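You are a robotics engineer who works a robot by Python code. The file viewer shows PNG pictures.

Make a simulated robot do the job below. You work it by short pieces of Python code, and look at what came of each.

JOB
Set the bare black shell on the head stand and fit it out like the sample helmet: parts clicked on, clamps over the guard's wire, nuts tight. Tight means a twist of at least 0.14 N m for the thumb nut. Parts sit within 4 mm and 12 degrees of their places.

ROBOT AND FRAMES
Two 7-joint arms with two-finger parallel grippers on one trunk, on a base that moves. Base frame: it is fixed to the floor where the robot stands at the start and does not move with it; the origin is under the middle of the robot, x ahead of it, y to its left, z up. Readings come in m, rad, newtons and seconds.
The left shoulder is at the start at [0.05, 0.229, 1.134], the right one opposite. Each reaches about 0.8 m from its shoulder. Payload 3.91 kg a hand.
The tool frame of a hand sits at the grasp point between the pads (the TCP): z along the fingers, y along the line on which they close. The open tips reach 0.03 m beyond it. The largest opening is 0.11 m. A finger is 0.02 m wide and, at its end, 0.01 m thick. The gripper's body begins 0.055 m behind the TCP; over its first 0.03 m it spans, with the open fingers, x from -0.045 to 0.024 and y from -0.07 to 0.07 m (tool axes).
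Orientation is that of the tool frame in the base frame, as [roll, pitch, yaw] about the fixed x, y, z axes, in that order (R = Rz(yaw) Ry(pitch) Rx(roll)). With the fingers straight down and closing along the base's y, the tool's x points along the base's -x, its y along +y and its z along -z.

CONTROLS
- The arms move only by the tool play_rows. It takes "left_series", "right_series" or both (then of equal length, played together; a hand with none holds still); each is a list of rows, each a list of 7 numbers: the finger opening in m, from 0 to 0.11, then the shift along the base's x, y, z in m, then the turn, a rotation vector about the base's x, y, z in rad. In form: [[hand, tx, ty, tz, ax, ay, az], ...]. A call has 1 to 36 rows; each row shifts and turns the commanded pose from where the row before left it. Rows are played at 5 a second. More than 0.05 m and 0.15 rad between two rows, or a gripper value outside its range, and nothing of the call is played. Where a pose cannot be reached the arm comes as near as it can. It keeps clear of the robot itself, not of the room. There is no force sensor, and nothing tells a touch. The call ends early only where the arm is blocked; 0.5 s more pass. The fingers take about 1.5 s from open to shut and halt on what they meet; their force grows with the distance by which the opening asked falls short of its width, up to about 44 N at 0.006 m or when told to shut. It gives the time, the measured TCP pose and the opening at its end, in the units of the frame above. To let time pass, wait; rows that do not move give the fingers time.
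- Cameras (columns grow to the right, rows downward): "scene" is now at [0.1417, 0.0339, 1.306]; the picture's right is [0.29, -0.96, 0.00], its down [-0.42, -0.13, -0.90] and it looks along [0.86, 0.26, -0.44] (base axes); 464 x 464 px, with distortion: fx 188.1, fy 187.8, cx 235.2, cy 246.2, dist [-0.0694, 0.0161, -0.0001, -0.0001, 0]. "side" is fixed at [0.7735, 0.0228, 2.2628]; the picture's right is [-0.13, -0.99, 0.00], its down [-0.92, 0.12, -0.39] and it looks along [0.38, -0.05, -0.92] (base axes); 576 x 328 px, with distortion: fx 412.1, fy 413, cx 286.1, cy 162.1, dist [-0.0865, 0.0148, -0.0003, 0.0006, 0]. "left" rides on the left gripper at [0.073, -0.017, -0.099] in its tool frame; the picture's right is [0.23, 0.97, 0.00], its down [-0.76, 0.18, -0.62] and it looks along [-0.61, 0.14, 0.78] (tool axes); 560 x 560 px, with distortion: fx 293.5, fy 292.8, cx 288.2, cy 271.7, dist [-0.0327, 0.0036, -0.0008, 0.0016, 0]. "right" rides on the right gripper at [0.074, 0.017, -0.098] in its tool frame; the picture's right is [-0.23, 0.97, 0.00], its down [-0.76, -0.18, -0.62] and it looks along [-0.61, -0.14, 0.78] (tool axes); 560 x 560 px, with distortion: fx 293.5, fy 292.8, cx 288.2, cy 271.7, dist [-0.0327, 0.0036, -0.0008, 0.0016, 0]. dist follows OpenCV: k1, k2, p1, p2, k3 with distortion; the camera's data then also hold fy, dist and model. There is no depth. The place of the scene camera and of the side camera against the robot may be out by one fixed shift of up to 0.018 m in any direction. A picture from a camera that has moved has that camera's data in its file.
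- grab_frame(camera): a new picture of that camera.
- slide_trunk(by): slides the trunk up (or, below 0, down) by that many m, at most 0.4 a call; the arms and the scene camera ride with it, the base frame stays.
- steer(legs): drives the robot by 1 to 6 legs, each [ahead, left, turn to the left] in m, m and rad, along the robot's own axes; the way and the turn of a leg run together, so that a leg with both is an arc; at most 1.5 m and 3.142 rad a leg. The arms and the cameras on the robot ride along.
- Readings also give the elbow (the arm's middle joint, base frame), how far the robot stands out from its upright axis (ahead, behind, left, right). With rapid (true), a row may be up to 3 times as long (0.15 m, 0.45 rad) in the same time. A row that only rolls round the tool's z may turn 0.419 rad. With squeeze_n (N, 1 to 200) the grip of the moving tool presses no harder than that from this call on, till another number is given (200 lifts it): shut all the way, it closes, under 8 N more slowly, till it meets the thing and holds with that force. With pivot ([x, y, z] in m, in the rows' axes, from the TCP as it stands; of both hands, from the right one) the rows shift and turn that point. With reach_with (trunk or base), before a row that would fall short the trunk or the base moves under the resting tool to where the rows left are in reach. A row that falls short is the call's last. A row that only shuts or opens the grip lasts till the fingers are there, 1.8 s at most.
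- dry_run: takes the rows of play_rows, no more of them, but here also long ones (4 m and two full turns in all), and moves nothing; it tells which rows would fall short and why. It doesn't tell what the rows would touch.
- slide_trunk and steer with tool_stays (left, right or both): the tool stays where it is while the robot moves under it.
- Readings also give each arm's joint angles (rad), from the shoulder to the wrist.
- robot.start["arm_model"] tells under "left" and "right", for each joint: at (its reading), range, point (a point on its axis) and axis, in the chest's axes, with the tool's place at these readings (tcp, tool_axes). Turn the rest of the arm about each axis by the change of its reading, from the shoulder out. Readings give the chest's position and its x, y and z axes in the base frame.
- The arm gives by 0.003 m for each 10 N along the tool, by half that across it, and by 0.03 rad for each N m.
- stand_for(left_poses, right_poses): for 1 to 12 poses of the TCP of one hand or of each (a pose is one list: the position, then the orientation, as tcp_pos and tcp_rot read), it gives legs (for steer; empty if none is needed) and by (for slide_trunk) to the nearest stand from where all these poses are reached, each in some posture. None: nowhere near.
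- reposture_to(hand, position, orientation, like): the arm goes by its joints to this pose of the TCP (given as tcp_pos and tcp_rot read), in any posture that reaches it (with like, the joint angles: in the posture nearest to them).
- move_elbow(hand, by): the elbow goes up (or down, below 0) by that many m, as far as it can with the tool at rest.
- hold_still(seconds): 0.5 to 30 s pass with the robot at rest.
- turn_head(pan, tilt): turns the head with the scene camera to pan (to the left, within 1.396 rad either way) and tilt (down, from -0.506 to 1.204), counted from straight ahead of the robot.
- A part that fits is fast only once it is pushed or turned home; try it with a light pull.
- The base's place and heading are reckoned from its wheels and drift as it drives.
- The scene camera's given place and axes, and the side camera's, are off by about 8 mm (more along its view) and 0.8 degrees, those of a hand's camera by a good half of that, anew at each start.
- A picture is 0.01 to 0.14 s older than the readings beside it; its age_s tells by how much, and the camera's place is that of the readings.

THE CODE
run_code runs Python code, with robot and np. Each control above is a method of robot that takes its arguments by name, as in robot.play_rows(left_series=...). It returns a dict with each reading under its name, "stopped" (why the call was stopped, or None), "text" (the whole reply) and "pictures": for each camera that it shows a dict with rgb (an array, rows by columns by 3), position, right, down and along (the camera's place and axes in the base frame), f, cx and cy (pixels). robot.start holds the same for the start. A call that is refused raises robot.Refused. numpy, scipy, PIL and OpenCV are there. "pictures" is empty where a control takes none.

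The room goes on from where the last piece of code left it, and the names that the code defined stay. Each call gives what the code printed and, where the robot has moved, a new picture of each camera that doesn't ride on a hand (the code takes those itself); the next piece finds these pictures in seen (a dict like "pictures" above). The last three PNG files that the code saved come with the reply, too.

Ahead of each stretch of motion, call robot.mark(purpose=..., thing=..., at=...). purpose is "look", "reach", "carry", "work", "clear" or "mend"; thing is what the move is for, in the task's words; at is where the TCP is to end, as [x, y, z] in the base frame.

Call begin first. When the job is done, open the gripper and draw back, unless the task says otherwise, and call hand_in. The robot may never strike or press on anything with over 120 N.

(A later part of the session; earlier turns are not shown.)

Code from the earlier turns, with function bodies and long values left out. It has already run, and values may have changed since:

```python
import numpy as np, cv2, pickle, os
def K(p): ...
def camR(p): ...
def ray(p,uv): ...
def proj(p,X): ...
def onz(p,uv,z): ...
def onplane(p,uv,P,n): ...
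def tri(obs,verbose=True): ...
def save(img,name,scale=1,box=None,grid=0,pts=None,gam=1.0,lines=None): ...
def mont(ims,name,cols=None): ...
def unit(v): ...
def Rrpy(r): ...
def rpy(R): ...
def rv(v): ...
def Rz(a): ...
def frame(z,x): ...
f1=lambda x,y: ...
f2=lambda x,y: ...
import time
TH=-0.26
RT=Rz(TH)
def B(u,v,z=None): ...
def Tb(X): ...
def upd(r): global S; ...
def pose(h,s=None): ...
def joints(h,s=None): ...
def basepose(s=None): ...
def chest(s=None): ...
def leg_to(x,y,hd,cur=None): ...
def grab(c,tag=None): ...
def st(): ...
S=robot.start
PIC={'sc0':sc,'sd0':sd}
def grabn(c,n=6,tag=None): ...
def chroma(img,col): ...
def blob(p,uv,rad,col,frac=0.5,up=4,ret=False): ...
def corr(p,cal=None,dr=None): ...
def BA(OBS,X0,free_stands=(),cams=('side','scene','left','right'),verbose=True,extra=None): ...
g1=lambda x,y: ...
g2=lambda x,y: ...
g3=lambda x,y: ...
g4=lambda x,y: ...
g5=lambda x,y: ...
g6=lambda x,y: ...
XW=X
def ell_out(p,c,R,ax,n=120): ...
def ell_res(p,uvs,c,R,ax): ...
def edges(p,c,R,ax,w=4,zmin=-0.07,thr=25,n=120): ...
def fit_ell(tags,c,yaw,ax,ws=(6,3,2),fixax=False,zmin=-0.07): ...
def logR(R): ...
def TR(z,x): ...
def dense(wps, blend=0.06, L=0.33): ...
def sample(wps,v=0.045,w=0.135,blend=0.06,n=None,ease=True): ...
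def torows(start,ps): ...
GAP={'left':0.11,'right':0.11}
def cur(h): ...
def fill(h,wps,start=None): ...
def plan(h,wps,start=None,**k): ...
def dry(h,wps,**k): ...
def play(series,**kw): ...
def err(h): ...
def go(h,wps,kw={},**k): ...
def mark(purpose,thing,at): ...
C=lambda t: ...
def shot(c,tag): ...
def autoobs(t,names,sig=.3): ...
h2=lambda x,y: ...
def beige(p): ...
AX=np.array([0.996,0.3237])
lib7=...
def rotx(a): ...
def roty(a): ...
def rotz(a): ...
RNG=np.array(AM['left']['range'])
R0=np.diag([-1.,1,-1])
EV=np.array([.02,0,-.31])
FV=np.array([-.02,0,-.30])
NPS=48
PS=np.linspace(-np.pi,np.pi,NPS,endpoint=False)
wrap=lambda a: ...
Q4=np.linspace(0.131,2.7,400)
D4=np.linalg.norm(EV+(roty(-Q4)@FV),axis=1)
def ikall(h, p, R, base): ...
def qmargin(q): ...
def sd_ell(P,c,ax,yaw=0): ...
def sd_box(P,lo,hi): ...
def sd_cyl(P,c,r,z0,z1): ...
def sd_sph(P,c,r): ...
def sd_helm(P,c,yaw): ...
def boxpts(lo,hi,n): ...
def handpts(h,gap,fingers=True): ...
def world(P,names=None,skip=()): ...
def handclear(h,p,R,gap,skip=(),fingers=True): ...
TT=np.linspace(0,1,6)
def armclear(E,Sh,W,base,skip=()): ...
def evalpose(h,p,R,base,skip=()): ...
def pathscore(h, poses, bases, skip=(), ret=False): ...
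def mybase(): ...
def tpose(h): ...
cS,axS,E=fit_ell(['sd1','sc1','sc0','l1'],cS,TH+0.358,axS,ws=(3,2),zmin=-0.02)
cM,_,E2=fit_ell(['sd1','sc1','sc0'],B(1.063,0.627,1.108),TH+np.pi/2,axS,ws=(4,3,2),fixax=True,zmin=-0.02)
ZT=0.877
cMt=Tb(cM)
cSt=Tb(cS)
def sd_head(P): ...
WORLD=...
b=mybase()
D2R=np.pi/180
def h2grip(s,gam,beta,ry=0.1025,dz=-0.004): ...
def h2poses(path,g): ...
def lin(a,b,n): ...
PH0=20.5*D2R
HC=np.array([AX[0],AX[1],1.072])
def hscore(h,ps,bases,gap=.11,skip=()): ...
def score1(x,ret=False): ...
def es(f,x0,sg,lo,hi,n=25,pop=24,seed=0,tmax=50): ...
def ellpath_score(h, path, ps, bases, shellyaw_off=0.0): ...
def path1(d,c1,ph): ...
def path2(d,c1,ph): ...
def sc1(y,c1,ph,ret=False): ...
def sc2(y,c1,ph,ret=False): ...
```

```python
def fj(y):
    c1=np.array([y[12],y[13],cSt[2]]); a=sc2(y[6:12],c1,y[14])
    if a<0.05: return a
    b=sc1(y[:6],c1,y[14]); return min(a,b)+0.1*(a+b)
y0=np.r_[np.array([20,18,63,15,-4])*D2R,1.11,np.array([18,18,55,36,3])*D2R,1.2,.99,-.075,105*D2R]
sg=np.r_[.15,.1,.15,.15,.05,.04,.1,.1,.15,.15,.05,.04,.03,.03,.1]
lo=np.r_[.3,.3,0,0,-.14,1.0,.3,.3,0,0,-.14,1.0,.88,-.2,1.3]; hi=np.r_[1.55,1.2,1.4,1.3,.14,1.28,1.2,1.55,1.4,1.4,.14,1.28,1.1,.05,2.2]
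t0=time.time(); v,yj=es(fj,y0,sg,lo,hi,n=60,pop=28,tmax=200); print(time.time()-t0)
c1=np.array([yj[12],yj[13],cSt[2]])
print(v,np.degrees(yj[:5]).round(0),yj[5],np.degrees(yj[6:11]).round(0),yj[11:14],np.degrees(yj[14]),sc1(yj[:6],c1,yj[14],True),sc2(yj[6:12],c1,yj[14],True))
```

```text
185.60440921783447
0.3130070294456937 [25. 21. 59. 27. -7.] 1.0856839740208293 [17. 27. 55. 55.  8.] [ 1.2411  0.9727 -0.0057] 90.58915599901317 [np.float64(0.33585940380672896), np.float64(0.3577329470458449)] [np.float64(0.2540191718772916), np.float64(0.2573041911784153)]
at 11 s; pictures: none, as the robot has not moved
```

```python
def show(h,ps,b,skip=()):
    for i,(p,R) in enumerate(ps):
        bb=b[i] if np.ndim(b)>1 else b
        r=evalpose(h,p,R,bb,skip); hc=handclear(h,p,R,GAPS,skip); k=min(hc,key=hc.get)
        if r is None: print(h,i,'out of reach'); continue
        sc,q,E,d=r; s=''
        for br in(0,1): s+=''.join('#' if x>.25 else '+' if x>.05 else 'c' if qmargin(q[br,j]).min()>.05 else '.' for j,x in enumerate(sc[br]))[12:]+' | '
        j=np.unravel_index(sc.argmax(),sc.shape)
        print(h[0],i,s,'d%.2f'%d,q[j].round(1),k,'%.3f'%hc[k])
GAPS=.11
for cz in(1.13,1.18,1.22):
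    y=yj.copy(); y[5]=y[11]=cz; print(cz,np.round(sc1(y[:6],c1,y[14],True),2),np.round(sc2(y[6:12],c1,y[14],True),2))
y=yj; b=np.array([.49,0,0,1.135]); P=path1(y[4],c1,y[14])
show('left',h2poses(P,h2grip(1,y[0],y[2])),b); show('right',h2poses(P,h2grip(-1,y[1],y[3])),b)
b=np.array([.49,0,0,1.24]); P=path2(y[10],c1,y[14])
show('left',h2poses(P,h2grip(1,y[6],y[8])),b); show('right',h2poses(P,h2grip(-1,y[7],y[9])),b)
```

```text
1.13 [0.32 0.36] [ 0.09 -9.  ]
1.18 [0.29 0.22] [0.19 0.16]
1.22 [ 0.27 -9.  ] [0.25 0.23]
l 0 ..........++++#++ccccc+++++###++.... | ..............+++ccccc+++++###++.... |  d0.58 [ 1.8  0.1 -2.2  0.8  2.2 -0.7 -0.9] table 0.075
l 1 ...........+++#+ccccccc++++####+.... | ................ccccccc++........... |  d0.51 [ 2.   0.2 -2.2  1.3  1.6 -0.7 -0.1] table 0.075
l 2 ............cc+++cccccc++######++... | .................c......++++###++... |  d0.45 [ 2.   0.3 -2.1  1.6  1.3 -1.   0.4] table 0.075
l 3 ...................cccc+########++.. | ....................ccc+########++.. |  d0.41 [ 2.   0.3 -2.   1.8  1.2 -1.2  0.8] table 0.075
l 4 .......................++########+++ | .......................++########+++ |  d0.38 [ 2.   0.2 -1.9  1.9  1.3 -1.5  1.1] table 0.075
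l 5 ..........................+######+++ | ..........................+######+++ |  d0.38 [ 2.1  0.  -2.   1.9  1.5 -1.5  1.4] table 0.075
l 6 ...........................++##+++c. | ...........................++##+++c. |  d0.38 [ 2.1 -0.1 -1.9  1.9  1.6 -1.7  1.6] table 0.075
r 0 ++++++####################+...+..... | +.......++####################+..... |  d0.59 [ 1.2  0.3 -0.4  0.7  1.2 -0.9 -2.2] table 0.055
r 1 ++++#####################+....+..... | +......++#####################+..... |  d0.59 [ 1.2  0.3 -0.6  0.7  1.5 -1.  -2.4] table 0.055
r 2 ..+++++#################++.......... | +......+######################+..... |  d0.59 [ 1.2  0.2 -0.1  0.6 -2.   1.3  0.6] table 0.055
r 3 ....++++++############++++.......... | +.....++######################+..... |  d0.60 [ 1.2  0.1  0.2  0.5 -2.2  1.5  0.4] table 0.055
r 4 ......+++++++++++++++++++........... | +.....++######################++.... |  d0.60 [ 1.3  0.1 -0.1  0.4 -1.9  1.6  0.3] table 0.055
r 5 .........++++++++++++++............. | ++....+++++###################++.... |  d0.60 [ 1.3  0.2 -0.6  0.4 -1.4  1.6  0.3] table 0.055
r 6 ...........++++++++++............... | ........++++++++##############++.... |  d0.60 [ 1.5  0.2 -1.4  0.5 -0.6  1.6  0.1] table 0.055
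l 0 ........++++++++#######++++++....... | ..........++++################++.... |  d0.60 [ 1.3 -0.  -0.7  0.5 -1.8  1.6  0.4] table 0.074
l 1 .............+++cccccccccc+++....... | .............+++cccccccccc++##++.... |  d0.56 [ 1.9  0.3 -2.3  1.  -0.3  1.1  0.5] head 0.069
l 2 ..............ccccccc+++####+....... | ..............ccccccc+++#####++..... |  d0.51 [ 1.9  0.6 -1.9  1.3 -0.7  1.1  1. ] head 0.052
l 3 ................c++#########++...... | ................c++##########+...... |  d0.48 [ 2.   0.7 -1.8  1.4 -0.9  1.1  1.4] head 0.062
l 4 .................++##########+...... | .................++##########+...... |  d0.47 [ 2.1  0.8 -1.6  1.5  2.1 -1.2 -1.4] head 0.083
l 5 .................++#########++...... | .................++#########+++..... |  d0.45 [ 2.3  1.1 -1.7  1.6  2.  -1.4 -1.3] head 0.072
l 6 .................++#########++...... | .................++#########+++..... |  d0.48 [-0.3  1.9  0.8  1.5  2.  -1.4 -1.3] head 0.092
l 7 +...............++############+..... | +...............++############++.... |  d0.42 [-0.4  1.7  0.7  1.7  1.8 -1.2 -1.3] head 0.056
l 8 .............+++###############..+.. | ++...........+++################++.. |  d0.40 [ 0.1  1.2  0.2  1.8  1.3 -1.3 -1.3] head 0.025
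r 0 ..........................++#+++.... | ..........................++#+++.... |  d0.38 [ 1.8 -0.1 -2.   2.   1.3 -1.7  1.8] table 0.071
r 1 ..........................++####+++. | ..........................++####+++. |  d0.32 [ 2.1 -0.  -2.   2.2  1.4 -1.6  1.6] table 0.144
r 2 .........................++#######++ | .........................++#######++ |  d0.30 [ 2.   0.3 -1.7  2.3  1.3 -1.7  1.2] table 0.218
r 3 ........................++######++.. | ........................++######++.. |  d0.30 [ 2.   0.5 -1.5  2.2  1.3 -1.7  0.7] table 0.291
r 4 ......................++######++.... | ......................++++++++++.... |  d0.34 [ 2.1  0.6 -1.4  2.1  1.5 -1.6  0.3] head 0.313
r 5 ...................++############+++ | ...................++...........++++ |  d0.44 [ 2.2  0.3 -1.6  1.7  1.6 -1.2 -0. ] head 0.196
r 6 ...................+++++++###+++++.. | ...................+++++++###++++++c |  d0.56 [ 2.2 -0.1 -1.6  1.   1.9 -1.1 -0.6] head 0.089
r 7 .................++++##########+++.. | .................++++##########+++c. |  d0.51 [ 1.8 -0.1 -1.5  1.3  1.4 -1.  -0.4] head 0.058
r 8 ...............++++##########++++... | ...............++++####++++......... |  d0.50 [ 1.5 -0.  -1.6  1.4  1.1 -0.9 -0.3] head 0.027
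at 11 s; pictures: none, as the robot has not moved
```

```python
def simjoints(h,q,poses,base,margin=0.0,sub=3):
    # poses in bench frame; returns joint path by damped least squares
    a=ARM[h]; Rb=Rz(base[2]); o=np.array([base[0],base[1],base[3]]); out=[]; q=np.array(q,float)
    p0,R0_=a.fk(q)
    for p,R in poses:
        p1,R1=Rb.T@(p-o),Rb.T@R; w=logR(R1@R0_.T); n=max(1,int(np.ceil(max(np.linalg.norm(w)/.06,np.linalg.norm(p1-p0)/.02))))
        for t in np.arange(1,n+1)/n: q,e,er=a.ik(p0+(p1-p0)*t,rv(w*t)@R0_,q,it=12,margin=margin)
        p0,R0_=p1,R1; pts=a.fk(q,True)[2]; out.append((q.copy(),e,er,pts@Rb.T+o))
    return out
RdT=frame([0,0,-1],[-1,0,0])
o=simjoints('left',[2.869,0.503,-2.037,1.408,2.623,-2.007,0.876],[(np.array(p),RdT) for p in[(.9188,.2745,1.2985),(1.0009,.3298,1.2562),(.9958,.3252,1.1994),(.9976,.3214,1.2514)]],mybase())
for x in o: print(x[0].round(2),round(x[1],4))
```

```text
[ 2.64  0.62 -2.16  1.24  2.31 -1.97  0.51] 0.0
[ 2.43  0.56 -2.2   0.91  2.19 -1.92  0.23] 0.0
[ 2.42  0.67 -2.23  1.17  2.17 -1.78  0.34] 0.0
[ 2.44  0.57 -2.2   0.97  2.2  -1.9   0.27] 0.0
at 11 s; pictures: none, as the robot has not moved
```

```python
import shutil; print(shutil.which('gcc'),shutil.which('cc'))
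def report(h,sim,poses,base,gap=.11,skip=(),every=1):
    for i,((q,e,er,pts),(p,R)) in enumerate(zip(sim,poses)):
        if i%every and i!=len(sim)-1: continue
        c,s=armclear(pts[3][None],pts[1],pts[5],base,skip); hc=handclear(h,p,R,gap,skip); k=min(hc,key=hc.get); m=qmargin(q)
        print(h[0],i,p.round(2),'q',q.round(2),'m%d %.2f'%(m.argmin()+1,m.min()),'e %.3f %.2f'%(e,er),'elb',pts[3].round(2),'arm %.3f self %.3f'%(c[0],s[0]),k,'%.3f'%hc[k])
y=yj; b=np.array([.49,0,0,1.135]); P=path1(y[4],c1,y[14]); P2=path2(y[10],c1,y[14])
for h,s,g,be,g2,be2 in(('left',1,y[0],y[2],y[6],y[8]),('right',-1,y[1],y[3],y[7],y[9])):
    ps=h2poses(P,h2grip(s,g,be)); sim=simjoints(h,joints(h),ps,b); report(h,sim,ps,b,every=2)
    b2=np.array([.49,0,0,1.22]); ps=h2poses(P2,h2grip(s,g2,be2)); sim=simjoints(h,sim[-1][0],ps,b2); report(h,sim,ps,b2)
```

```text
None None
l 0 [1.21 0.04 1.01] q [ 1.74  0.13 -1.9   0.77  1.83 -0.8  -0.84] m2 0.54 e 0.000 0.00 elb [0.85 0.25 1.18] arm 0.027 self 0.054 table 0.075
l 2 [1.07 0.04 1.01] q [ 2.11  0.23 -2.22  1.61  1.37 -0.84  0.46] m3 0.35 e 0.000 0.00 elb [0.81 0.28 1.28] arm 0.061 self 0.058 table 0.075
l 4 [0.95 0.02 1.01] q [ 2.26  0.07 -2.15  1.91  1.44 -1.21  1.15] m3 0.42 e 0.000 0.00 elb [0.79 0.23 1.32] arm 0.097 self 0.037 table 0.075
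l 6 [ 0.85 -0.    1.01] q [ 2.31 -0.15 -2.    1.93  1.78 -1.47  1.62] m2 0.25 e 0.000 0.00 elb [0.77 0.16 1.33] arm 0.148 self 0.009 table 0.075
l 0 [1.09 0.03 1.01] q [ 1.51  0.1  -1.69  0.52  2.33 -1.43 -2.76] m7 0.24 e 0.000 0.00 elb [0.85 0.24 1.2 ] arm 0.026 self 0.052 table 0.074
l 1 [1.08 0.07 1.09] q [ 1.66  0.4  -1.71  0.99  2.32 -1.25 -2.38] m5 0.54 e 0.000 0.00 elb [0.83 0.33 1.24] arm -0.003 self 0.080 head 0.069
l 2 [1.06 0.1  1.16] q [ 1.84  0.59 -1.74  1.25  2.29 -1.17 -2.06] m5 0.57 e 0.000 0.00 elb [0.8  0.38 1.29] arm 0.042 self 0.096 head 0.052
l 3 [1.04 0.13 1.23] q [ 2.03  0.71 -1.77  1.41  2.24 -1.15 -1.74] m5 0.62 e 0.000 0.00 elb [0.76 0.42 1.33] arm 0.088 self 0.105 head 0.062
l 4 [1.02 0.16 1.31] q [ 2.24  0.77 -1.8   1.48  2.19 -1.2  -1.43] m5 0.67 e 0.000 0.00 elb [0.73 0.43 1.36] arm 0.131 self 0.109 head 0.083
l 5 [0.99 0.31 1.33] q [ 2.4   1.07 -1.87  1.54  2.07 -1.35 -1.32] m1 0.56 e 0.000 0.00 elb [0.66 0.49 1.34] arm 0.150 self 0.132 head 0.072
l 6 [0.96 0.44 1.35] q [ 2.54  1.23 -1.9   1.42  1.9  -1.53 -1.29] m1 0.43 e 0.000 0.00 elb [0.61 0.51 1.32] arm 0.187 self 0.141 head 0.092
l 7 [0.96 0.44 1.22] q [ 2.41  1.46 -2.01  1.72  1.78 -1.28 -1.26] m1 0.56 e 0.000 0.00 elb [0.58 0.54 1.25] arm 0.130 self 0.150 head 0.056
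l 8 [0.96 0.44 1.09] q [ 2.23  1.58 -2.17  1.83  1.66 -0.96 -1.29] m3 0.39 e 0.000 0.00 elb [0.56 0.54 1.22] arm 0.112 self 0.151 head 0.025
r 0 [ 1.26 -0.2   1.  ] q [ 1.73  0.39 -2.33  0.72 -2.86 -0.46 -2.77] m5 0.00 e 0.000 0.00 elb [ 0.83 -0.33  1.17] arm 0.164 self 0.081 table 0.055
r 2 [ 1.21 -0.17  1.  ] q [ 1.68  0.37 -2.29  0.6  -2.86 -0.89 -2.96] m5 0.00 e 0.000 0.00 elb [ 0.83 -0.33  1.15] arm 0.164 self 0.079 table 0.055
r 4 [ 1.16 -0.11  1.  ] q [ 1.5   0.1  -2.28  0.03 -2.86 -1.5  -3.  ] m4 0.00 e 0.005 0.02 elb [ 0.85 -0.24  1.1 ] arm 0.161 self 0.052 table 0.055
r 6 [ 1.09 -0.04  1.  ] q [ 1.53 -0.03 -1.98  0.03 -2.86 -1.76 -3.  ] m4 0.00 e 0.082 0.34 elb [ 0.85 -0.2   1.11] arm 0.174 self 0.038 table 0.055
r 0 [ 0.85 -0.01  1.01] q [ 1.47 -0.4  -1.33  0.03 -2.26  1.65 -3.  ] m2 0.00 e 0.259 0.55 elb [ 0.82 -0.09  1.2 ] arm 0.220 self -0.001 table 0.071
r 1 [ 0.85 -0.03  1.08] q [ 1.68 -0.4  -1.38  0.03 -2.08  1.73 -3.  ] m2 0.00 e 0.261 0.59 elb [ 0.82 -0.09  1.25] arm 0.226 self -0.002 table 0.144
r 2 [ 0.87 -0.04  1.16] q [ 1.92 -0.4  -1.34  0.03 -1.94  1.83 -3.  ] m2 0.00 e 0.244 0.72 elb [ 0.8  -0.09  1.32] arm 0.219 self -0.007 table 0.218
r 3 [ 0.88 -0.05  1.23] q [ 2.17 -0.4  -1.26  0.03 -1.8   1.92 -3.  ] m2 0.00 e 0.213 0.84 elb [ 0.77 -0.09  1.38] arm 0.267 self -0.017 table 0.291
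r 4 [ 0.91 -0.06  1.3 ] q [ 2.36 -0.4  -1.17  0.03 -1.68  1.97 -3.  ] m2 0.00 e 0.186 0.94 elb [ 0.73 -0.09  1.42] arm 0.305 self -0.023 head 0.313
r 5 [0.95 0.06 1.32] q [ 2.41 -0.4  -1.05  0.03 -1.55  1.86 -3.  ] m2 0.00 e 0.146 1.11 elb [ 0.72 -0.09  1.43] arm 0.314 self -0.023 head 0.196
r 6 [1.   0.2  1.34] q [ 2.42 -0.4  -0.98  0.03 -1.43  1.73 -3.  ] m2 0.00 e 0.172 1.31 elb [ 0.72 -0.09  1.44] arm 0.316 self -0.022 head 0.089
r 7 [1.   0.2  1.22] q [ 2.2  -0.4  -1.09  0.03 -1.45  1.66 -3.  ] m2 0.00 e 0.200 1.44 elb [ 0.76 -0.09  1.39] arm 0.269 self -0.018 head 0.058
r 8 [1.   0.2  1.09] q [ 1.85 -0.4  -1.32  0.03 -1.56  1.35 -3.  ] m2 0.00 e 0.222 1.54 elb [ 0.81 -0.09  1.3 ] arm 0.222 self -0.005 head 0.027
at 11 s; pictures: none, as the robot has not moved
```

```python
def sf(L=None,R=None):
    k={}
    if L: k['left_poses']=[list(map(float,np.r_[RT@p,rpy(RT@Q)])) for p,Q in L]
    if R: k['right_poses']=[list(map(float,np.r_[RT@p,rpy(RT@Q)])) for p,Q in R]
    r=robot.stand_for(**k)
    if r['legs'] is None: return None
    b=mybase()[:3].copy()
    for a,l_,t in r['legs']:
        b[:2]+=Rz(b[2])[:2,:2]@[a,l_]; b[2]+=t
    return b.round(3),r['by']
for U in(1.2,1.25,1.3,1.33,1.36,1.39):
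    print(U,sf(R=[(np.array([U,.15,.92]),RdT)]),sf(L=[(np.array([U,.45,.92]),RdT)]))
for U in(1.1,1.15,1.2,1.25,1.3):
    print('both',U,sf(L=[(np.array([U,.23,.92]),RdT)],R=[(np.array([U,-.23,.92]),RdT)]))
```

```text
1.2 (array([0.49 , 0.148, 1.047]), 0.0) (array([ 0.565,  0.223, -0.262]), 0.0)
1.25 (array([0.49 , 0.148, 1.047]), 0.0) (array([ 0.565,  0.223, -0.262]), 0.0)
1.3 None None
1.33 None None
1.36 None None
1.39 None None
both 1.1 (array([ 0.565, -0.002,  0.   ]), 0.0)
both 1.15 (array([ 0.565, -0.002,  0.   ]), 0.0)
both 1.2 None
both 1.25 None
both 1.3 None
at 11 s; pictures: scene, side
```

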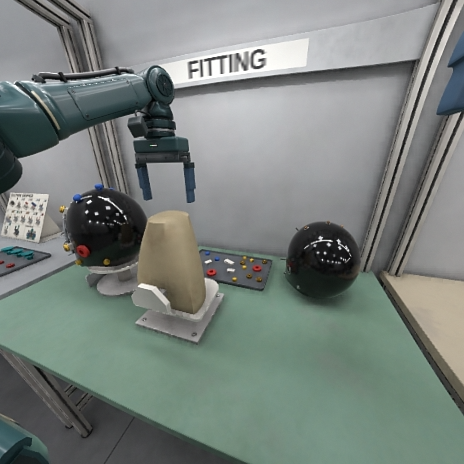

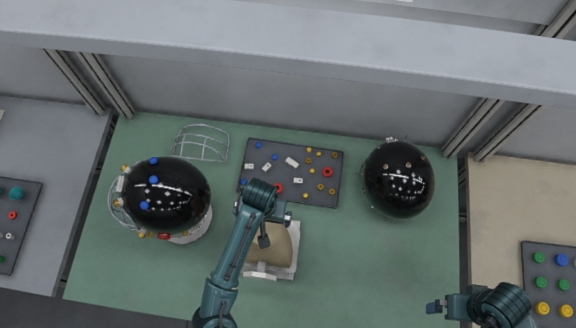

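```python
GG=0.07
def h2grip(s,gam,beta,ry=0.108,dz=-0.002):
    Rb=rv([0,beta,0]); R=Rb@frame([np.cos(gam),-s*np.sin(gam),0],[np.sin(gam),s*np.cos(gam),0])
    return np.array([0,s*ry,dz])-R@np.array([-.01,0,.03]),R
def path2(d,c1,ph):
    a0=ph-np.pi+d; m=np.r_[c1[0]+.02,c1[1]+.08,1.30]
    return lin((c1,a0),(m,d),6)
def scA(y,ret=False):
    gl,gr,bl,br,gl2,gr2,bl2,br2,cz,bu,cu,cv,ph=y; b=np.array([bu,-.1,0,cz]); c1=np.array([cu,cv,cSt[2]]); o=[]
    for P,d,G in((path2(.07,c1,ph),.07,((gl2,bl2),(gr2,br2))),(path1(-.05,c1,ph),-.05,((gl,bl),(gr,br)))):
        for h,s,(g,be) in(('left',1,G[0]),('right',-1,G[1])):
            o.append(ellpath_score(h,P,h2poses(P,h2grip(s,g,be)),b,-d))
            if o[-1]<0 and not ret: return o[-1]
    return o if ret else min(o)+0.05*sum(o)
y0=np.r_[np.array([25,21,59,40,20,27,55,55])*D2R,1.17,.52,1.0,-.1,95*D2R]
sg=np.r_[.15,.1,.15,.1,.1,.15,.15,.15,.04,.02,.03,.03,.08]
lo=np.r_[.33,.33,.7,.6,.33,.33,.7,.7,1.05,.46,.9,-.19,1.4]; hi=np.r_[1.5,1.2,1.4,1.3,1.2,1.5,1.4,1.4,1.28,.55,1.1,.0,2.0]
v,yA=es(scA,y0,sg,lo,hi,n=60,pop=28,tmax=150); print(v,np.degrees(yA[:8]).round(0),yA[8:12],np.degrees(yA[12]),np.round(scA(yA,True),2))
```

```text
0.5189634637272702 [22. 20. 74. 36. 19. 20. 49. 69.] [ 1.0946  0.5026  0.9521 -0.1124] 88.04804206546737 [0.44 0.43 0.46 0.46]
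at 11 s; pictures: none, as the robot has not moved
```

```python
G1={'left':(1,24*D2R,70*D2R),'right':(-1,22*D2R,42*D2R)}; G2={'left':(1,21*D2R,48*D2R),'right':(-1,23*D2R,68*D2R)}
bA=np.array([.51,-.1,0,1.135]); c1=np.array([.96,-.11,cSt[2]]); PH1=89*D2R; d1=-.05; d2=.07
def seq(h):
    g1=h2grip(*G1[h]); g2=h2grip(*G2[h]); o1=h2grip(*G1[h],ry=.165,dz=.02); o2=h2grip(*G2[h],ry=.165,dz=.02)
    pre=h2grip(*G1[h],ry=.15,dz=.03)
    P=path1(d1,c1,PH1); P2=path2(d2,c1,PH1); ps=h2poses(P[:1],pre)+h2poses(P,g1)
    for t in np.linspace(0,1,7):
        a=(PH1+d1)*(1-t)+t*(PH1-np.pi+d2); o=h2grip(G1[h][0],G1[h][1]*(1-t)+t*G2[h][1],G1[h][2]*(1-t)+t*G2[h][2],ry=.165,dz=.02); ps+=h2poses([(c1,a)],o)
    return ps+h2poses(P2,g2)
GAPS=GG
ps=seq('left'); sim=simjoints('left',joints('left'),ps,bA); report('left',sim,ps,bA,GG,every=2)
ps=seq('right'); show('right',ps[::3],bA)
q,E,Sh,W,d=ikall('right',*ps[0],bA)
for br in(0,1):
    for j in(24,28,32,36,40):
        if qmargin(q[br,j]).min()<0: continue
        sim=simjoints('right',q[br,j],ps,bA); print(br,j,q[br,j].round(2),'margin',min(qmargin(s[0]).min() for s in sim).round(2),'err',max(s[1] for s in sim).round(3),'clear',min(armclear(s[3][3][None],s[3][1],s[3][5],bA)[0][0] for s in sim).round(3),'self',min(armclear(s[3][3][None],s[3][1],s[3][5],bA)[1][0] for s in sim).round(3))
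```

```text
l 0 [1.19 0.08 1.05] q [ 1.86  0.48 -1.9   0.99  1.97 -1.02 -0.9 ] m3 0.67 e 0.000 0.00 elb [0.83 0.26 1.21] arm 0.026 self 0.086 head 0.094
l 2 [1.13 0.03 1.02] q [ 1.99  0.49 -2.09  1.42  1.74 -0.85 -0.23] m3 0.47 e 0.000 0.00 elb [0.82 0.26 1.24] arm 0.051 self 0.086 table 0.095
l 4 [ 1.   -0.02  1.02] q [ 2.25  0.39 -2.19  1.95  1.47 -0.99  0.82] m3 0.37 e 0.000 0.00 elb [0.8  0.23 1.31] arm 0.092 self 0.072 table 0.095
l 6 [ 0.88 -0.08  1.02] q [ 2.34  0.08 -2.03  2.1   1.67 -1.24  1.52] m4 0.42 e 0.000 0.00 elb [0.79 0.14 1.35] arm 0.155 self 0.036 table 0.095
l 8 [ 0.77 -0.11  1.04] q [ 2.46 -0.09 -1.79  2.15  1.97 -1.38  1.89] m2 0.31 e 0.000 0.00 elb [0.76 0.08 1.37] arm 0.213 self 0.014 table 0.117
l 10 [0.86 0.05 1.04] q [ 2.33  0.89 -2.05  2.51  1.35 -1.15  0.5 ] m4 0.00 e 0.011 0.02 elb [0.72 0.36 1.27] arm 0.134 self 0.108 table 0.112
l 12 [1.04 0.06 1.04] q [ 1.94  0.9  -1.92  1.71  2.11 -0.84 -1.58] m3 0.64 e 0.000 0.00 elb [0.76 0.36 1.2 ] arm 0.028 self 0.121 head 0.046
l 14 [ 1.14 -0.08  1.04] q [ 1.63 -0.11 -1.64  0.05  2.46 -1.8  -2.94] m4 0.02 e 0.038 0.04 elb [0.87 0.07 1.15] arm 0.149 self 0.030 table 0.104
l 16 [ 1.08 -0.03  1.07] q [ 1.7  -0.04 -1.63  0.03  2.45 -1.81 -2.73] m4 0.00 e 0.049 0.10 elb [0.87 0.1  1.17] arm 0.128 self 0.037 head 0.143
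l 18 [1.03 0.05 1.19] q [ 2.    0.11 -1.64  0.03  2.33 -1.84 -2.19] m4 0.00 e 0.117 0.24 elb [0.84 0.14 1.26] arm 0.070 self 0.047 head 0.064
l 20 [0.95 0.1  1.32] q [ 2.4   0.07 -1.74  0.03  2.06 -1.94 -1.53] m4 0.00 e 0.144 0.28 elb [0.77 0.13 1.36] arm 0.157 self 0.034 head 0.146
right 0 out of reach
r 1 +++++++++++++++++++++++++++......... | +++.....++++++++++++++++++++++++.... |  d0.61 [ 1.6 -0.1  2.2  0.3 -1.3 -1.3 -2.7] table 0.079
r 2 .....+++++++++++#######++++......... | +++.....++++++++##############++.... |  d0.60 [ 1.5  0.2 -1.3  0.5 -0.9  1.6  0.4] table 0.079
r 3 .............+++##########++........ | .............+++#############++..... |  d0.54 [ 1.7  0.6 -1.7  1.1 -0.7  1.2  0.7] table 0.103
r 4 .................................... | .................................... |  d0.20 [ 0.9  0.7 -0.6  2.6  1.  -2.1  0.1] table 0.110
r 5 ..........................++#####+++ | ..........................++#####+++ |  d0.35 [ 2.2 -0.  -1.8  2.1  1.7 -1.6  1.8] table 0.094
r 6 .......................+######++.... | .......................+###++++..... |  d0.36 [ 2.4  0.6 -1.6  2.   1.8 -1.4  0.4] table 0.276
Traceback (most recent call last):
  File "code29", line 14, in <module>
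    q,E,Sh,W,d=ikall('right',*ps[0],bA)
    ^^^^^^^^^^
TypeError: cannot unpack non-iterable NoneType object
at 11 s; pictures: none, as the robot has not moved
```

```python
_ev=evalpose
def evalpose(h,p,R,base,skip=()):
    r=ikall(h,p,R,base)
    if r is None: return None
    q,E,Sh,W,d=r; m=qmargin(q); c,s=armclear(E,Sh,W,base,skip)
    sc=np.minimum(np.minimum(m.min(-1),np.minimum(c*10,s*10+.15)[None]),(0.612-d)*12)
    return sc,q,E,d
def path2(d,c1,ph,b):
    a0=ph-np.pi+d; m=np.r_[b[:2]+Rz(b[2])[:2,:2]@[.5,.0],1.28]
    return lin((c1,a0),(m,b[2]),5)
def scB(y,ret=False):
    gl,gr,bl,br,gl2,gr2,bl2,br2,cz,u1,v1,t1,u2,v2,t2,cu,cv,ph=y; c1=np.array([cu,cv,cSt[2]]); o=[]; b1=np.array([u1,v1,t1,cz]); b2=np.array([u2,v2,t2,cz])
    for P,d,G,b in((path2(.07,c1,ph,b2),.07,((gl2,bl2),(gr2,br2)),b2),(path1(-.05,c1,ph),-.05,((gl,bl),(gr,br)),b1)):
        for h,s,(g,be) in(('left',1,G[0]),('right',-1,G[1])):
            o.append(ellpath_score(h,P,h2poses(P,h2grip(s,g,be)),b,-d))
            if o[-1]<0 and not ret: return o[-1]
    return o if ret else min(o)+0.05*sum(o)-0.1*np.hypot(u1-u2,v1-v2)
y0=np.r_[np.array([24,22,65,42,21,24,48,62])*D2R,1.135,.53,-.2,.3,.51,-.05,-.35,.96,-.1,92*D2R]
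sg=np.r_[.1,.1,.15,.1,.1,.15,.15,.15,.03,.02,.05,.08,.02,.05,.08,.03,.03,.08]
lo=np.r_[.33,.33,.7,.65,.33,.33,.7,.7,1.05,.44,-.45,0,.44,-.3,-.45,.9,-.19,1.3]; hi=np.r_[1.5,1.2,1.4,1.3,1.2,1.5,1.4,1.4,1.28,.54,.1,.45,.54,.3,0,1.1,.0,2.0]
v,yB=es(scB,y0,sg,lo,hi,n=60,pop=28,tmax=150); print(v,np.degrees(yB[:8]).round(0),yB[8:17],np.degrees(yB[17]),np.round(scB(yB,True),2))
```

```text
0.4678094373372512 [22. 25. 63. 46. 20. 22. 51. 75.] [ 1.0995  0.5285 -0.1866  0.211   0.4932 -0.085  -0.2758  0.9743 -0.1264] 87.42171480072652 [0.42 0.4  0.39 0.52]
at 11 s; pictures: none, as the robot has not moved
```

```python
G1={'left':(1,23*D2R,63*D2R),'right':(-1,25*D2R,46*D2R)}; G2={'left':(1,21*D2R,51*D2R),'right':(-1,23*D2R,72*D2R)}
b1=np.array([.53,-.19,.25,1.135]); b2=np.array([.495,-.085,-.28,1.135]); c1=np.array([.968,-.126,cSt[2]]); PH1=88*D2R
def backed(g,s,out,back,up=0): return (g[0]+np.array([0,s*out,up])-back*g[1][:,2],g[1])
def seq1(h):
    s=G1[h][0]; g=h2grip(*G1[h]); P=path1(d1,c1,PH1)
    return h2poses(P[:1],backed(g,s,.015,.12))+h2poses(P[:1],backed(g,s,.012,0))+h2poses(P,g)+h2poses(P[-1:],backed(g,s,.015,0.02))+h2poses(P[-1:],backed(g,s,0,.10,.09))
def seq2(h):
    s=G2[h][0]; g=h2grip(*G2[h]); P=path2(d2,c1,PH1,b2)
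    return h2poses(P[:1],backed(g,s,0,.10,.09))+h2poses(P[:1],backed(g,s,.015,0.02))+h2poses(P,g)
def summ(h,sim,base,skip=()):
    A=[armclear(s[3][3][None],s[3][1],s[3][5],base[i] if np.ndim(base)>1 else base,skip) for i,s in enumerate(sim)]; M=np.array([qmargin(s[0]) for s in sim])
    return 'margin %.2f (j%d) err %.3f %.2f clear %.3f self %.3f'%(M.min(),M.min(0).argmin()+1,max(s[1] for s in sim),max(s[2] for s in sim),min(a[0][0] for a in A),min(a[1][0] for a in A))
ps=seq1('left'); sim=simjoints('left',joints('left'),ps,b1); report('left',sim,ps,b1,GG,every=2)
ps=seq2('left'); sim=simjoints('left',sim[-1][0],ps,b2); report('left',sim,ps,b2,GG,every=2)
ps=seq1('right'); q,E,Sh,W,d=ikall('right',*ps[0],b1)
for br in(0,1):
    for j in(28,32,36,39,42):
        if qmargin(q[br,j]).min()<0: continue
        sim=simjoints('right',q[br,j],ps,b1); s2=simjoints('right',sim[-1][0],seq2('right'),b2); print(br,j,q[br,j].round(2),summ('right',sim,b1),'|',summ('right',s2,b2))
sim=simjoints('right',joints('right'),ps,b1); report('right',sim,ps,b1,GG,every=2)
```

```text
l 0 [1.13 0.09 1.11] q [ 1.96  0.45 -1.83  1.12  1.96 -1.04 -0.99] m3 0.74 e 0.000 0.00 elb [0.75 0.23 1.24] arm 0.077 self 0.082 head 0.082
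l 2 [1.2  0.04 1.02] q [ 1.73  0.18 -1.83  0.74  1.96 -0.93 -1.11] m2 0.58 e 0.000 0.00 elb [0.81 0.15 1.18] arm 0.103 self 0.059 table 0.091
l 4 [ 1.06 -0.    1.02] q [ 2.12  0.35 -2.17  1.68  1.49 -0.8   0.19] m3 0.39 e 0.000 0.00 elb [0.75 0.2  1.28] arm 0.142 self 0.070 table 0.091
l 6 [ 0.94 -0.06  1.02] q [ 2.3   0.17 -2.12  2.05  1.44 -1.1   1.04] m3 0.45 e 0.000 0.00 elb [0.74 0.14 1.33] arm 0.182 self 0.048 table 0.091
l 8 [ 0.84 -0.13  1.02] q [ 2.38 -0.12 -1.91  2.09  1.77 -1.36  1.6 ] m2 0.28 e 0.000 0.00 elb [0.75 0.04 1.35] arm 0.250 self 0.011 table 0.091
l 10 [ 0.8  -0.16  1.19] q [ 2.61 -0.03 -1.56  1.84  2.11 -1.71  1.34] m6 0.30 e 0.000 0.00 elb [0.68 0.06 1.4 ] arm 0.278 self -0.016 table 0.263
l 0 [ 1.13 -0.05  1.18] q [ 1.87  0.27 -1.56  0.17  2.33 -2.01 -2.75] m6 0.00 e 0.004 0.01 elb [0.9  0.1  1.23] arm 0.128 self 0.065 wall 0.176
l 2 [ 1.1  -0.11  1.01] q [ 1.6   0.53 -1.56  0.91  2.33 -1.49 -2.59] m7 0.41 e 0.000 0.00 elb [0.91 0.18 1.14] arm 0.044 self 0.091 table 0.084
l 4 [ 1.06 -0.08  1.16] q [ 1.95  0.84 -1.63  1.49  2.18 -1.15 -1.69] m5 0.68 e 0.000 0.00 elb [0.87 0.27 1.22] arm 0.018 self 0.115 head 0.185
l 6 [ 1.  -0.1  1.3] q [ 2.42  0.73 -1.72  1.66  1.93 -1.24 -0.7 ] m1 0.54 e 0.000 0.00 elb [0.82 0.26 1.32] arm 0.063 self 0.104 head 0.226
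0 28 [ 1.09  0.54 -0.3   1.34  1.07 -1.5  -1.51] margin 0.00 (j6) err 0.000 0.00 clear 0.074 self 0.067 | margin 0.00 (j6) err 0.000 0.00 clear 0.261 self 0.018
0 32 [ 1.31  0.81 -0.86  1.34  1.46 -1.18 -1.41] margin 0.04 (j6) err 0.000 0.00 clear 0.114 self 0.081 | margin 0.00 (j6) err 0.000 0.00 clear 0.261 self 0.018
0 36 [ 1.78  0.91 -1.64  1.34  1.89 -0.86 -1.45] margin 0.17 (j6) err 0.000 0.00 clear 0.176 self 0.085 | margin 0.24 (j2) err 0.000 0.00 clear 0.262 self 0.006
0 39 [ 2.12  0.83 -2.22  1.34  2.34 -0.65 -1.64] margin 0.22 (j5) err 0.000 0.00 clear 0.188 self 0.084 | margin 0.00 (j1) err 0.000 0.00 clear 0.262 self -0.033
1 28 [ 1.09  0.54 -0.3   1.34 -2.07  1.5   1.63] margin 0.00 (j6) err 0.000 0.00 clear 0.074 self 0.067 | margin 0.00 (j5) err 0.211 0.69 clear 0.001 self 0.004
1 32 [ 1.31  0.81 -0.86  1.34 -1.68  1.18  1.73] margin 0.04 (j6) err 0.000 0.00 clear 0.114 self 0.081 | margin 0.00 (j5) err 0.211 0.69 clear 0.001 self 0.004
1 36 [ 1.78  0.91 -1.64  1.34 -1.25  0.86  1.69] margin 0.17 (j6) err 0.000 0.00 clear 0.176 self 0.085 | margin 0.00 (j1) err 0.096 0.52 clear 0.256 self -0.031
1 39 [ 2.12  0.83 -2.22  1.34 -0.8   0.65  1.5 ] margin 0.24 (j6) err 0.000 0.00 clear 0.188 self 0.084 | margin 0.00 (j1) err 0.096 0.52 clear 0.256 self -0.031
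1 42 [-0.81  2.5   0.47  1.34 -0.17  0.53  1.11] margin 0.00 (j1) err 0.032 0.06 clear 0.208 self 0.093 | margin 0.00 (j2) err 0.179 0.73 clear 0.289 self 0.089
r 0 [ 1.22 -0.29  1.09] q [ 2.16  0.71 -2.57  1.32 -2.86 -0.41 -2.56] m3 0.00 e 0.035 0.23 elb [ 0.89 -0.54  1.26] arm 0.231 self 0.106 table 0.159
r 2 [ 1.27 -0.21  1.01] q [ 1.95  0.43 -2.57  1.02 -2.86 -0.42 -2.42] m3 0.00 e 0.010 0.11 elb [ 0.93 -0.45  1.22] arm 0.188 self 0.083 table 0.080
r 4 [ 1.23 -0.2   1.01] q [ 1.95  0.44 -2.57  0.97 -2.86 -0.79 -2.65] m3 0.00 e 0.007 0.07 elb [ 0.93 -0.45  1.22] arm 0.199 self 0.084 table 0.080
r 6 [ 1.17 -0.18  1.01] q [ 1.94  0.4  -2.57  0.95 -2.86 -1.09 -2.86] m3 0.00 e 0.008 0.06 elb [ 0.93 -0.44  1.22] arm 0.198 self 0.080 table 0.080
r 8 [ 1.1  -0.15  1.01] q [ 1.97  0.3  -2.57  0.99 -2.86 -1.29 -3.  ] m3 0.00 e 0.017 0.08 elb [ 0.93 -0.41  1.23] arm 0.208 self 0.071 table 0.080
r 10 [ 1.13 -0.22  1.17] q [ 1.9   0.18 -2.56  0.14 -2.86 -2.01 -2.81] m5 0.00 e 0.016 0.03 elb [ 0.93 -0.37  1.22] arm 0.168 self 0.060 wall 0.170
at 11 s; pictures: none, as the robot has not moved
```

```python
def drive(b,**k):
    x,y=B(b[0],b[1]); leg=leg_to(x,y,TH+b[2]); r=upd(robot.steer(legs=[leg],**k)); print('leg',np.round(leg,3),'base',mybase()); return r
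def Wp(ps,g=None): return [(RT@p,RT@R,g) for p,R in ps]
def jpath_check(h,qa,qb,base,gap=.11,skip=(),n=12):
    out=[]
    for t in np.linspace(0,1,n):
        q=qa+(np.array(qb)-qa)*t; p,R,pts,_=ARM[h].fk(q,True); Rb=Rz(base[2]); o=np.array([base[0],base[1],base[3]]); pts=pts@Rb.T+o
        hc=handclear(h,Rb@p+o,Rb@R,gap,skip); k=min(hc,key=hc.get); out.append((hc[k],k,armclear(pts[3][None],pts[1],pts[5],base,skip)[0][0],(Rb@p+o).round(2)))
    return out
WORLD['shell']=lambda P:sd_helm(P,cSt,PH0)
pr=seq1('right')[0]; pl=seq1('left')[0]
qR=np.array([1.78,0.91,-1.64,1.34,1.89,-0.86,-1.45])
for o in jpath_check('right',joints('right'),qR,b1): print(o)
mark('reach','bare black shell',RT@pr[0])
drive(b1); STAND=2
s=shot('scene','sc5'); shot('side','sd2')
st()
```

```text
(0.38958995660652634, 'shell', np.float64(0.3155229305668011), array([ 0.88, -0.23,  1.37]))
(0.36055528219118893, 'shell', np.float64(0.30806412157724455), array([ 0.89, -0.18,  1.37]))
(0.3489392623330158, 'head', np.float64(0.2998574055749475), array([ 0.89, -0.13,  1.39]))
(0.32479400707006517, 'head', np.float64(0.29099793619605807), array([ 0.91, -0.1 ,  1.42]))
(0.3284222403174797, 'head', np.float64(0.2815945667782967), array([ 0.96, -0.09,  1.46]))
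(0.3178209057993102, 'wall', np.float64(0.27177018052860247), array([ 1.02, -0.11,  1.48]))
(0.26083942498838586, 'wall', np.float64(0.261661937377467), array([ 1.1 , -0.14,  1.47]))
(0.1828378322042168, 'wall', np.float64(0.25142132390686794), array([ 1.18, -0.17,  1.43]))
(0.1346792946616886, 'wall', np.float64(0.24121382497009258), array([ 1.24, -0.21,  1.36]))
(0.1302120434854519, 'wall', np.float64(0.23121794909027682), array([ 1.27, -0.25,  1.27]))
(0.09556800342673195, 'shell', np.float64(0.22162324348887974), array([ 1.26, -0.27,  1.17]))
(0.09134116123723847, 'shell', np.float64(0.21262685319640312), array([ 1.22, -0.29,  1.09]))
STOPPED: stopped in leg 1: the robot was blocked (the scanner: something stands in the base's way); the commanded pose is now the measured one
leg [ 0.016 -0.192  0.25 ] base [ 0.5049 -0.1091  0.129   1.1337]
t 16.7 base(u,v,h) [ 0.5049 -0.1091] 0.129 chest z 1.1337 out [0.554, 0.295, 0.455, 0.387]
left T [0.9641 0.278  1.2508] z [ 0.0044  0.0052 -1.    ] x [-0.9919 -0.1271 -0.005 ] gap 0.11 q [ 2.412  0.581 -2.136  0.965  2.149 -1.92   0.279] elb [0.6874 0.301  1.3283]
right T [ 0.8469 -0.1922  1.3729] z [-0.0003  0.0026 -1.    ] x [-0.9912 -0.132   0.    ] gap 0.1101 q [ 2.869  0.326 -2.115  1.227 -0.445  2.009 -2.332] elb [ 0.6842 -0.3995  1.4209]
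at 17 s; pictures: scene, side
```

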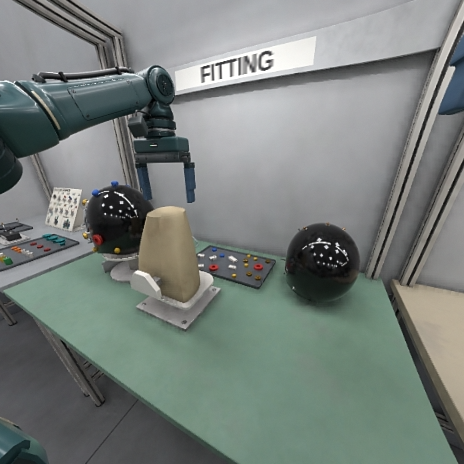

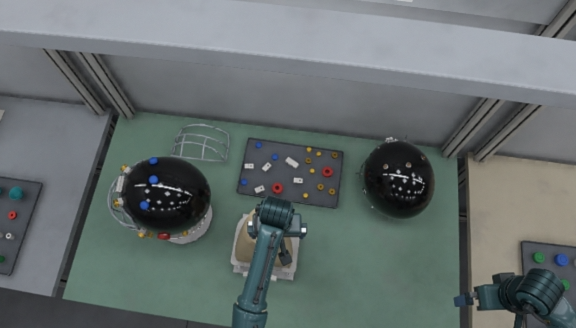

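```python
for uv in[(366,450),(395,464),(376,417),(410,437),(189,341),(178,334)]: print(uv,Tb(onz(C('sc0'),uv,0)))
a=shot('right','r2'); b=shot('left','l8')
mont([save(a,None,2.2,(0,0,560,280),gam=.6,grid=40),save(PIC['r1'],None,2.2,(0,0,560,280),gam=.6,grid=40)],'a.png',1)
```

```text
(366, 450) [ 0.7721 -0.3023  0.    ]
(395, 464) [ 0.7921 -0.4187  0.    ]
(376, 417) [ 0.958  -0.3528  0.    ]
(410, 437) [ 0.9522 -0.5018  0.    ]
(189, 341) [0.7681 0.9123 0.    ]
(178, 334) [0.7666 1.036  0.    ]
at 17 s; pictures: a.png
```

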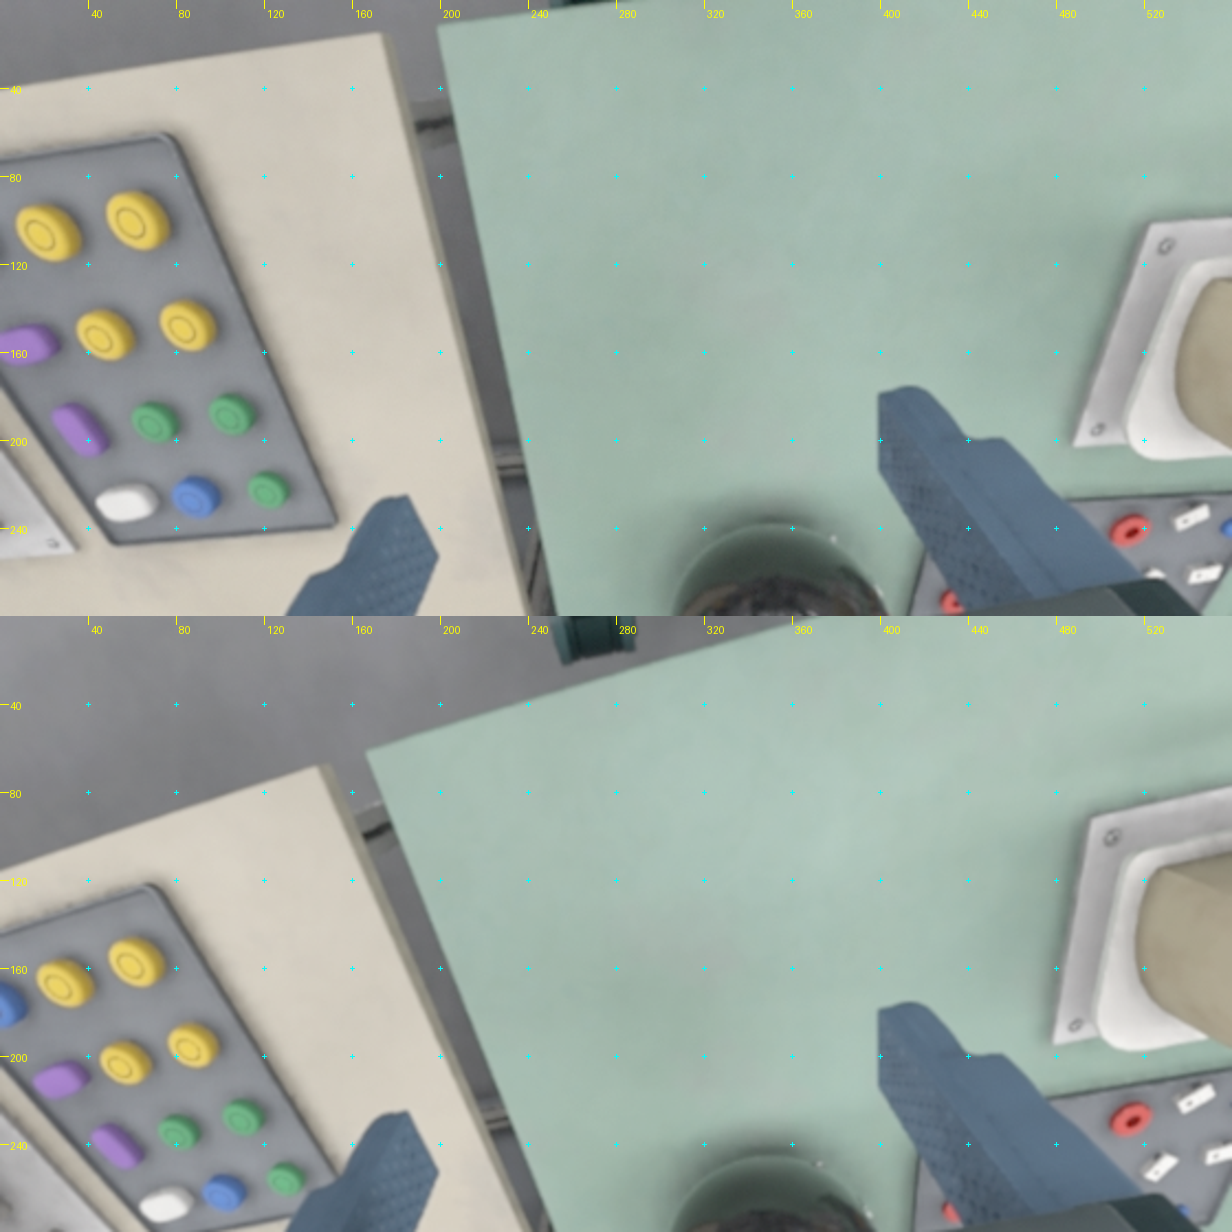

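```python
del WORLD['shell']
b1=mybase(); print(b1)
def scC(y,ret=False):
    z=np.r_[y[:8],1.134,b1[:3],y[8:]]; return scB(z,ret)
y0=np.r_[np.array([23,25,63,44,21,23,51,72])*D2R,.49,-.05,-.3,.955,-.10,87*D2R]
sg=np.r_[.1,.05,.1,.08,.05,.1,.1,.1,.02,.04,.06,.02,.03,.06]
lo=np.r_[.33,.33,.7,.6,.33,.33,.7,.7,.44,-.2,-.55,.9,-.19,1.3]; hi=np.r_[1.5,1.2,1.4,1.3,1.2,1.5,1.4,1.4,.51,.3,0,1.1,.0,2.0]
v,yC=es(scC,y0,sg,lo,hi,n=40,pop=24,tmax=80); print(v,np.degrees(yC[:8]).round(0),yC[8:13],np.degrees(yC[13]),np.round(scC(yC,True),2))
```

```text
[ 0.5049 -0.1091  0.129   1.1337]
0.42950738196299604 [25. 20. 64. 36. 19. 19. 59. 78.] [ 0.4724 -0.0551 -0.2506  0.942  -0.079 ] 85.58886780586265 [0.41 0.37 0.36 0.46]
at 17 s; pictures: none, as the robot has not moved
```

```python
G1={'left':(1,25*D2R,64*D2R),'right':(-1,21*D2R,38*D2R)}; G2={'left':(1,21*D2R,57*D2R),'right':(-1,21*D2R,76*D2R)}
b2=np.array([.472,-.06,-.27,1.134]); c1=np.array([.945,-.085,cSt[2]]); PH1=86*D2R
ps=seq1('left'); sim=simjoints('left',joints('left'),ps,b1); print(summ('left',sim,b1))
ps=seq2('left'); sim=simjoints('left',sim[-1][0],ps,b2); report('left',sim,ps,b2,GG,every=2)
ps=seq1('right'); q,E,Sh,W,d=ikall('right',*ps[0],b1)
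for j in(34,35,36,37,38):
    sim=simjoints('right',q[0,j],ps,b1); s2=simjoints('right',sim[-1][0],seq2('right'),b2); print(j,q[0,j].round(2),summ('right',sim,b1),'|',summ('right',s2,b2))
qR=q[0,36]; pr=ps[0]; pl=seq1('left')[0]; print(pr[0],pl[0])
WORLD['shell']=lambda P:sd_helm(P,cSt,PH0)
print(min(jpath_check('right',joints('right'),qR,b1),key=lambda o:o[0]))
s,pp=plan('left',[(B(1.0,.17,1.25),None,GG)]+Wp([pl],GG)); tp=[(RT.T@p,RT.T@R) for p,R,g in pp]; sim=simjoints('left',joints('left'),tp,b1); report('left',sim,tp,b1,.11,every=2)
del WORLD['shell']
```

```text
margin 0.27 (j2) err 0.000 0.00 clear 0.045 self -0.019
l 0 [ 1.11 -0.02  1.18] q [ 1.95  0.22 -2.23  0.18  2.86 -2.01 -2.8 ] m5 0.00 e 0.016 0.04 elb [0.87 0.12 1.24] arm 0.116 self 0.061 wall 0.194
l 2 [ 1.07 -0.07  1.02] q [ 1.87  0.39 -2.24  0.83  2.83 -1.45 -2.79] m5 0.03 e 0.000 0.00 elb [0.88 0.17 1.21] arm 0.076 self 0.078 table 0.087
l 4 [ 1.04 -0.05  1.16] q [ 2.41  0.6  -2.41  1.38  2.82 -1.05 -2.05] m5 0.04 e 0.000 0.00 elb [0.8  0.26 1.32] arm 0.068 self 0.093 head 0.163
l 6 [ 0.98 -0.07  1.3 ] q [ 2.93  0.39 -2.57  1.55  2.77 -0.95 -1.18] m3 0.00 e 0.000 0.00 elb [0.68 0.23 1.41] arm 0.171 self 0.077 head 0.202
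34 [ 1.47  0.86 -1.22  1.27  1.68 -0.89 -1.61] margin 0.22 (j6) err 0.000 0.00 clear 0.129 self 0.086 | margin 0.18 (j6) err 0.000 0.00 clear 0.269 self 0.017
35 [ 1.59  0.88 -1.41  1.27  1.8  -0.81 -1.62] margin 0.26 (j6) err 0.000 0.00 clear 0.144 self 0.088 | margin 0.28 (j6) err 0.000 0.00 clear 0.269 self 0.016
36 [ 1.71  0.88 -1.61  1.27  1.93 -0.73 -1.66] margin 0.29 (j6) err 0.000 0.00 clear 0.160 self 0.090 | margin 0.23 (j2) err 0.000 0.00 clear 0.269 self 0.006
37 [ 1.82  0.87 -1.81  1.27  2.07 -0.66 -1.71] margin 0.30 (j7) err 0.000 0.00 clear 0.176 self 0.089 | margin 0.13 (j2) err 0.000 0.00 clear 0.269 self -0.005
38 [ 1.94  0.85 -2.    1.27  2.24 -0.59 -1.78] margin 0.26 (j7) err 0.000 0.00 clear 0.192 self 0.088 | margin 0.00 (j1) err 0.000 0.00 clear 0.269 self -0.033
[ 1.2037 -0.2881  1.0791] [1.1355 0.0906 1.1135]
(0.08763222940025875, 'shell', np.float64(0.2118815501552363), array([ 1.2 , -0.29,  1.08]))
l 0 [0.97 0.26 1.25] q [ 2.41  0.55 -2.12  0.98  2.17 -1.91  0.33] m6 0.10 e 0.000 0.00 elb [0.69 0.3  1.33] arm 0.117 self 0.088 head 0.029
l 2 [1.   0.18 1.25] q [ 2.36  0.39 -2.08  0.94  2.22 -1.85  0.41] m6 0.16 e 0.000 0.00 elb [0.72 0.25 1.33] arm 0.107 self 0.071 head 0.035
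l 4 [1.03 0.15 1.22] q [ 2.32  0.39 -2.04  1.02  2.15 -1.7   0.25] m6 0.31 e 0.000 0.00 elb [0.73 0.25 1.33] arm 0.103 self 0.071 head 0.057
l 6 [1.05 0.14 1.2 ] q [ 2.28  0.42 -2.01  1.11  2.09 -1.54  0.08] m6 0.46 e 0.000 0.00 elb [0.74 0.26 1.32] arm 0.099 self 0.074 head 0.069
l 8 [1.07 0.13 1.18] q [ 2.23  0.44 -1.99  1.17  2.02 -1.39 -0.11] m3 0.58 e 0.000 0.00 elb [0.74 0.27 1.3 ] arm 0.082 self 0.077 head 0.088
l 10 [1.09 0.12 1.16] q [ 2.16  0.46 -1.95  1.2   1.97 -1.25 -0.31] m3 0.61 e 0.000 0.00 elb [0.75 0.27 1.29] arm 0.065 self 0.080 head 0.083
l 12 [1.11 0.1  1.14] q [ 2.08  0.47 -1.91  1.2   1.93 -1.12 -0.55] m3 0.65 e 0.000 0.00 elb [0.76 0.28 1.27] arm 0.055 self 0.082 head 0.077
l 14 [1.13 0.09 1.12] q [ 2.    0.47 -1.87  1.17  1.93 -1.03 -0.79] m3 0.70 e 0.000 0.00 elb [0.77 0.28 1.25] arm 0.047 self 0.083 head 0.074
l 15 [1.14 0.09 1.11] q [ 1.98  0.46 -1.86  1.16  1.93 -1.01 -0.83] m3 0.71 e 0.000 0.00 elb [0.77 0.28 1.24] arm 0.045 self 0.083 head 0.074
at 17 s; pictures: none, as the robot has not moved
```

```python
CMD={}
def sync(h=None):
    for k in([h] if h else('left','right')): CMD[k]=pose(k)
_play=play
def play(series,**kw):
    r=_play(series,**kw)
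    for h,rows in series.items():
        p,R=CMD[h]
        for w in rows: p=p+np.array(w[1:4]); R=rv(w[4:7])@R
        CMD[h]=(p,R)
    if r.get('stopped'): sync()
    return r
def cur(h): return (CMD[h][0],CMD[h][1],GAP[h])
def err(h):
    p,R=pose(h); q,Q=CMD[h]; e=Tb(p-q)*1000; a=np.degrees(Tb(logR(R@Q.T)))
    print(h,'at',Tb(p),'meas-cmd mm',e.round(1),'deg',a.round(2),'gap',S[h+'_finger_gap'],'q',joints(h).round(2),'elb',Tb(S[h+'_elbow']).round(2),'cz',S['chest position'][2]); return e
def repost(h,p,R,q):
    r=upd(robot.reposture_to(hand=h,position=[float(x) for x in RT@p],orientation=[float(x) for x in rpy(RT@R)],like=[float(x) for x in q]))
    CMD[h]=(RT@p,RT@R); err(h); return r
sync()
mark('reach','bare black shell',RT@pr[0])
repost('right',*pr,q[0,35]*.5+q[0,36]*.5)
mark('reach','bare black shell',RT@pl[0])
go('left',[(B(1.0,.17,1.25),None,GG)]+Wp([pl],GG))
a=shot('left','l9'); b=shot('right','r3')
mont([save(a,None,1.4,gam=.7),save(b,None,1.4,gam=.7)],'a.png')
```

```text
right at [ 1.2056 -0.2886  1.0791] meas-cmd mm [ 2.  -0.5 -0. ] deg [ 0.14 -0.04 -0.07] gap 0.1101 q [ 1.61  0.89 -1.45  1.28  1.81 -0.79 -1.62] elb [ 0.82 -0.53  1.14] cz 1.1334
left at [1.1377 0.0898 1.1137] meas-cmd mm [ 2.1 -0.8  0.2] deg [-0.02  0.    0.17] gap 0.0699 q [ 1.97  0.45 -1.84  1.14  1.92 -1.02 -0.84] elb [0.77 0.28 1.24] cz 1.1361
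at 24 s; pictures: scene, side, a.png
```

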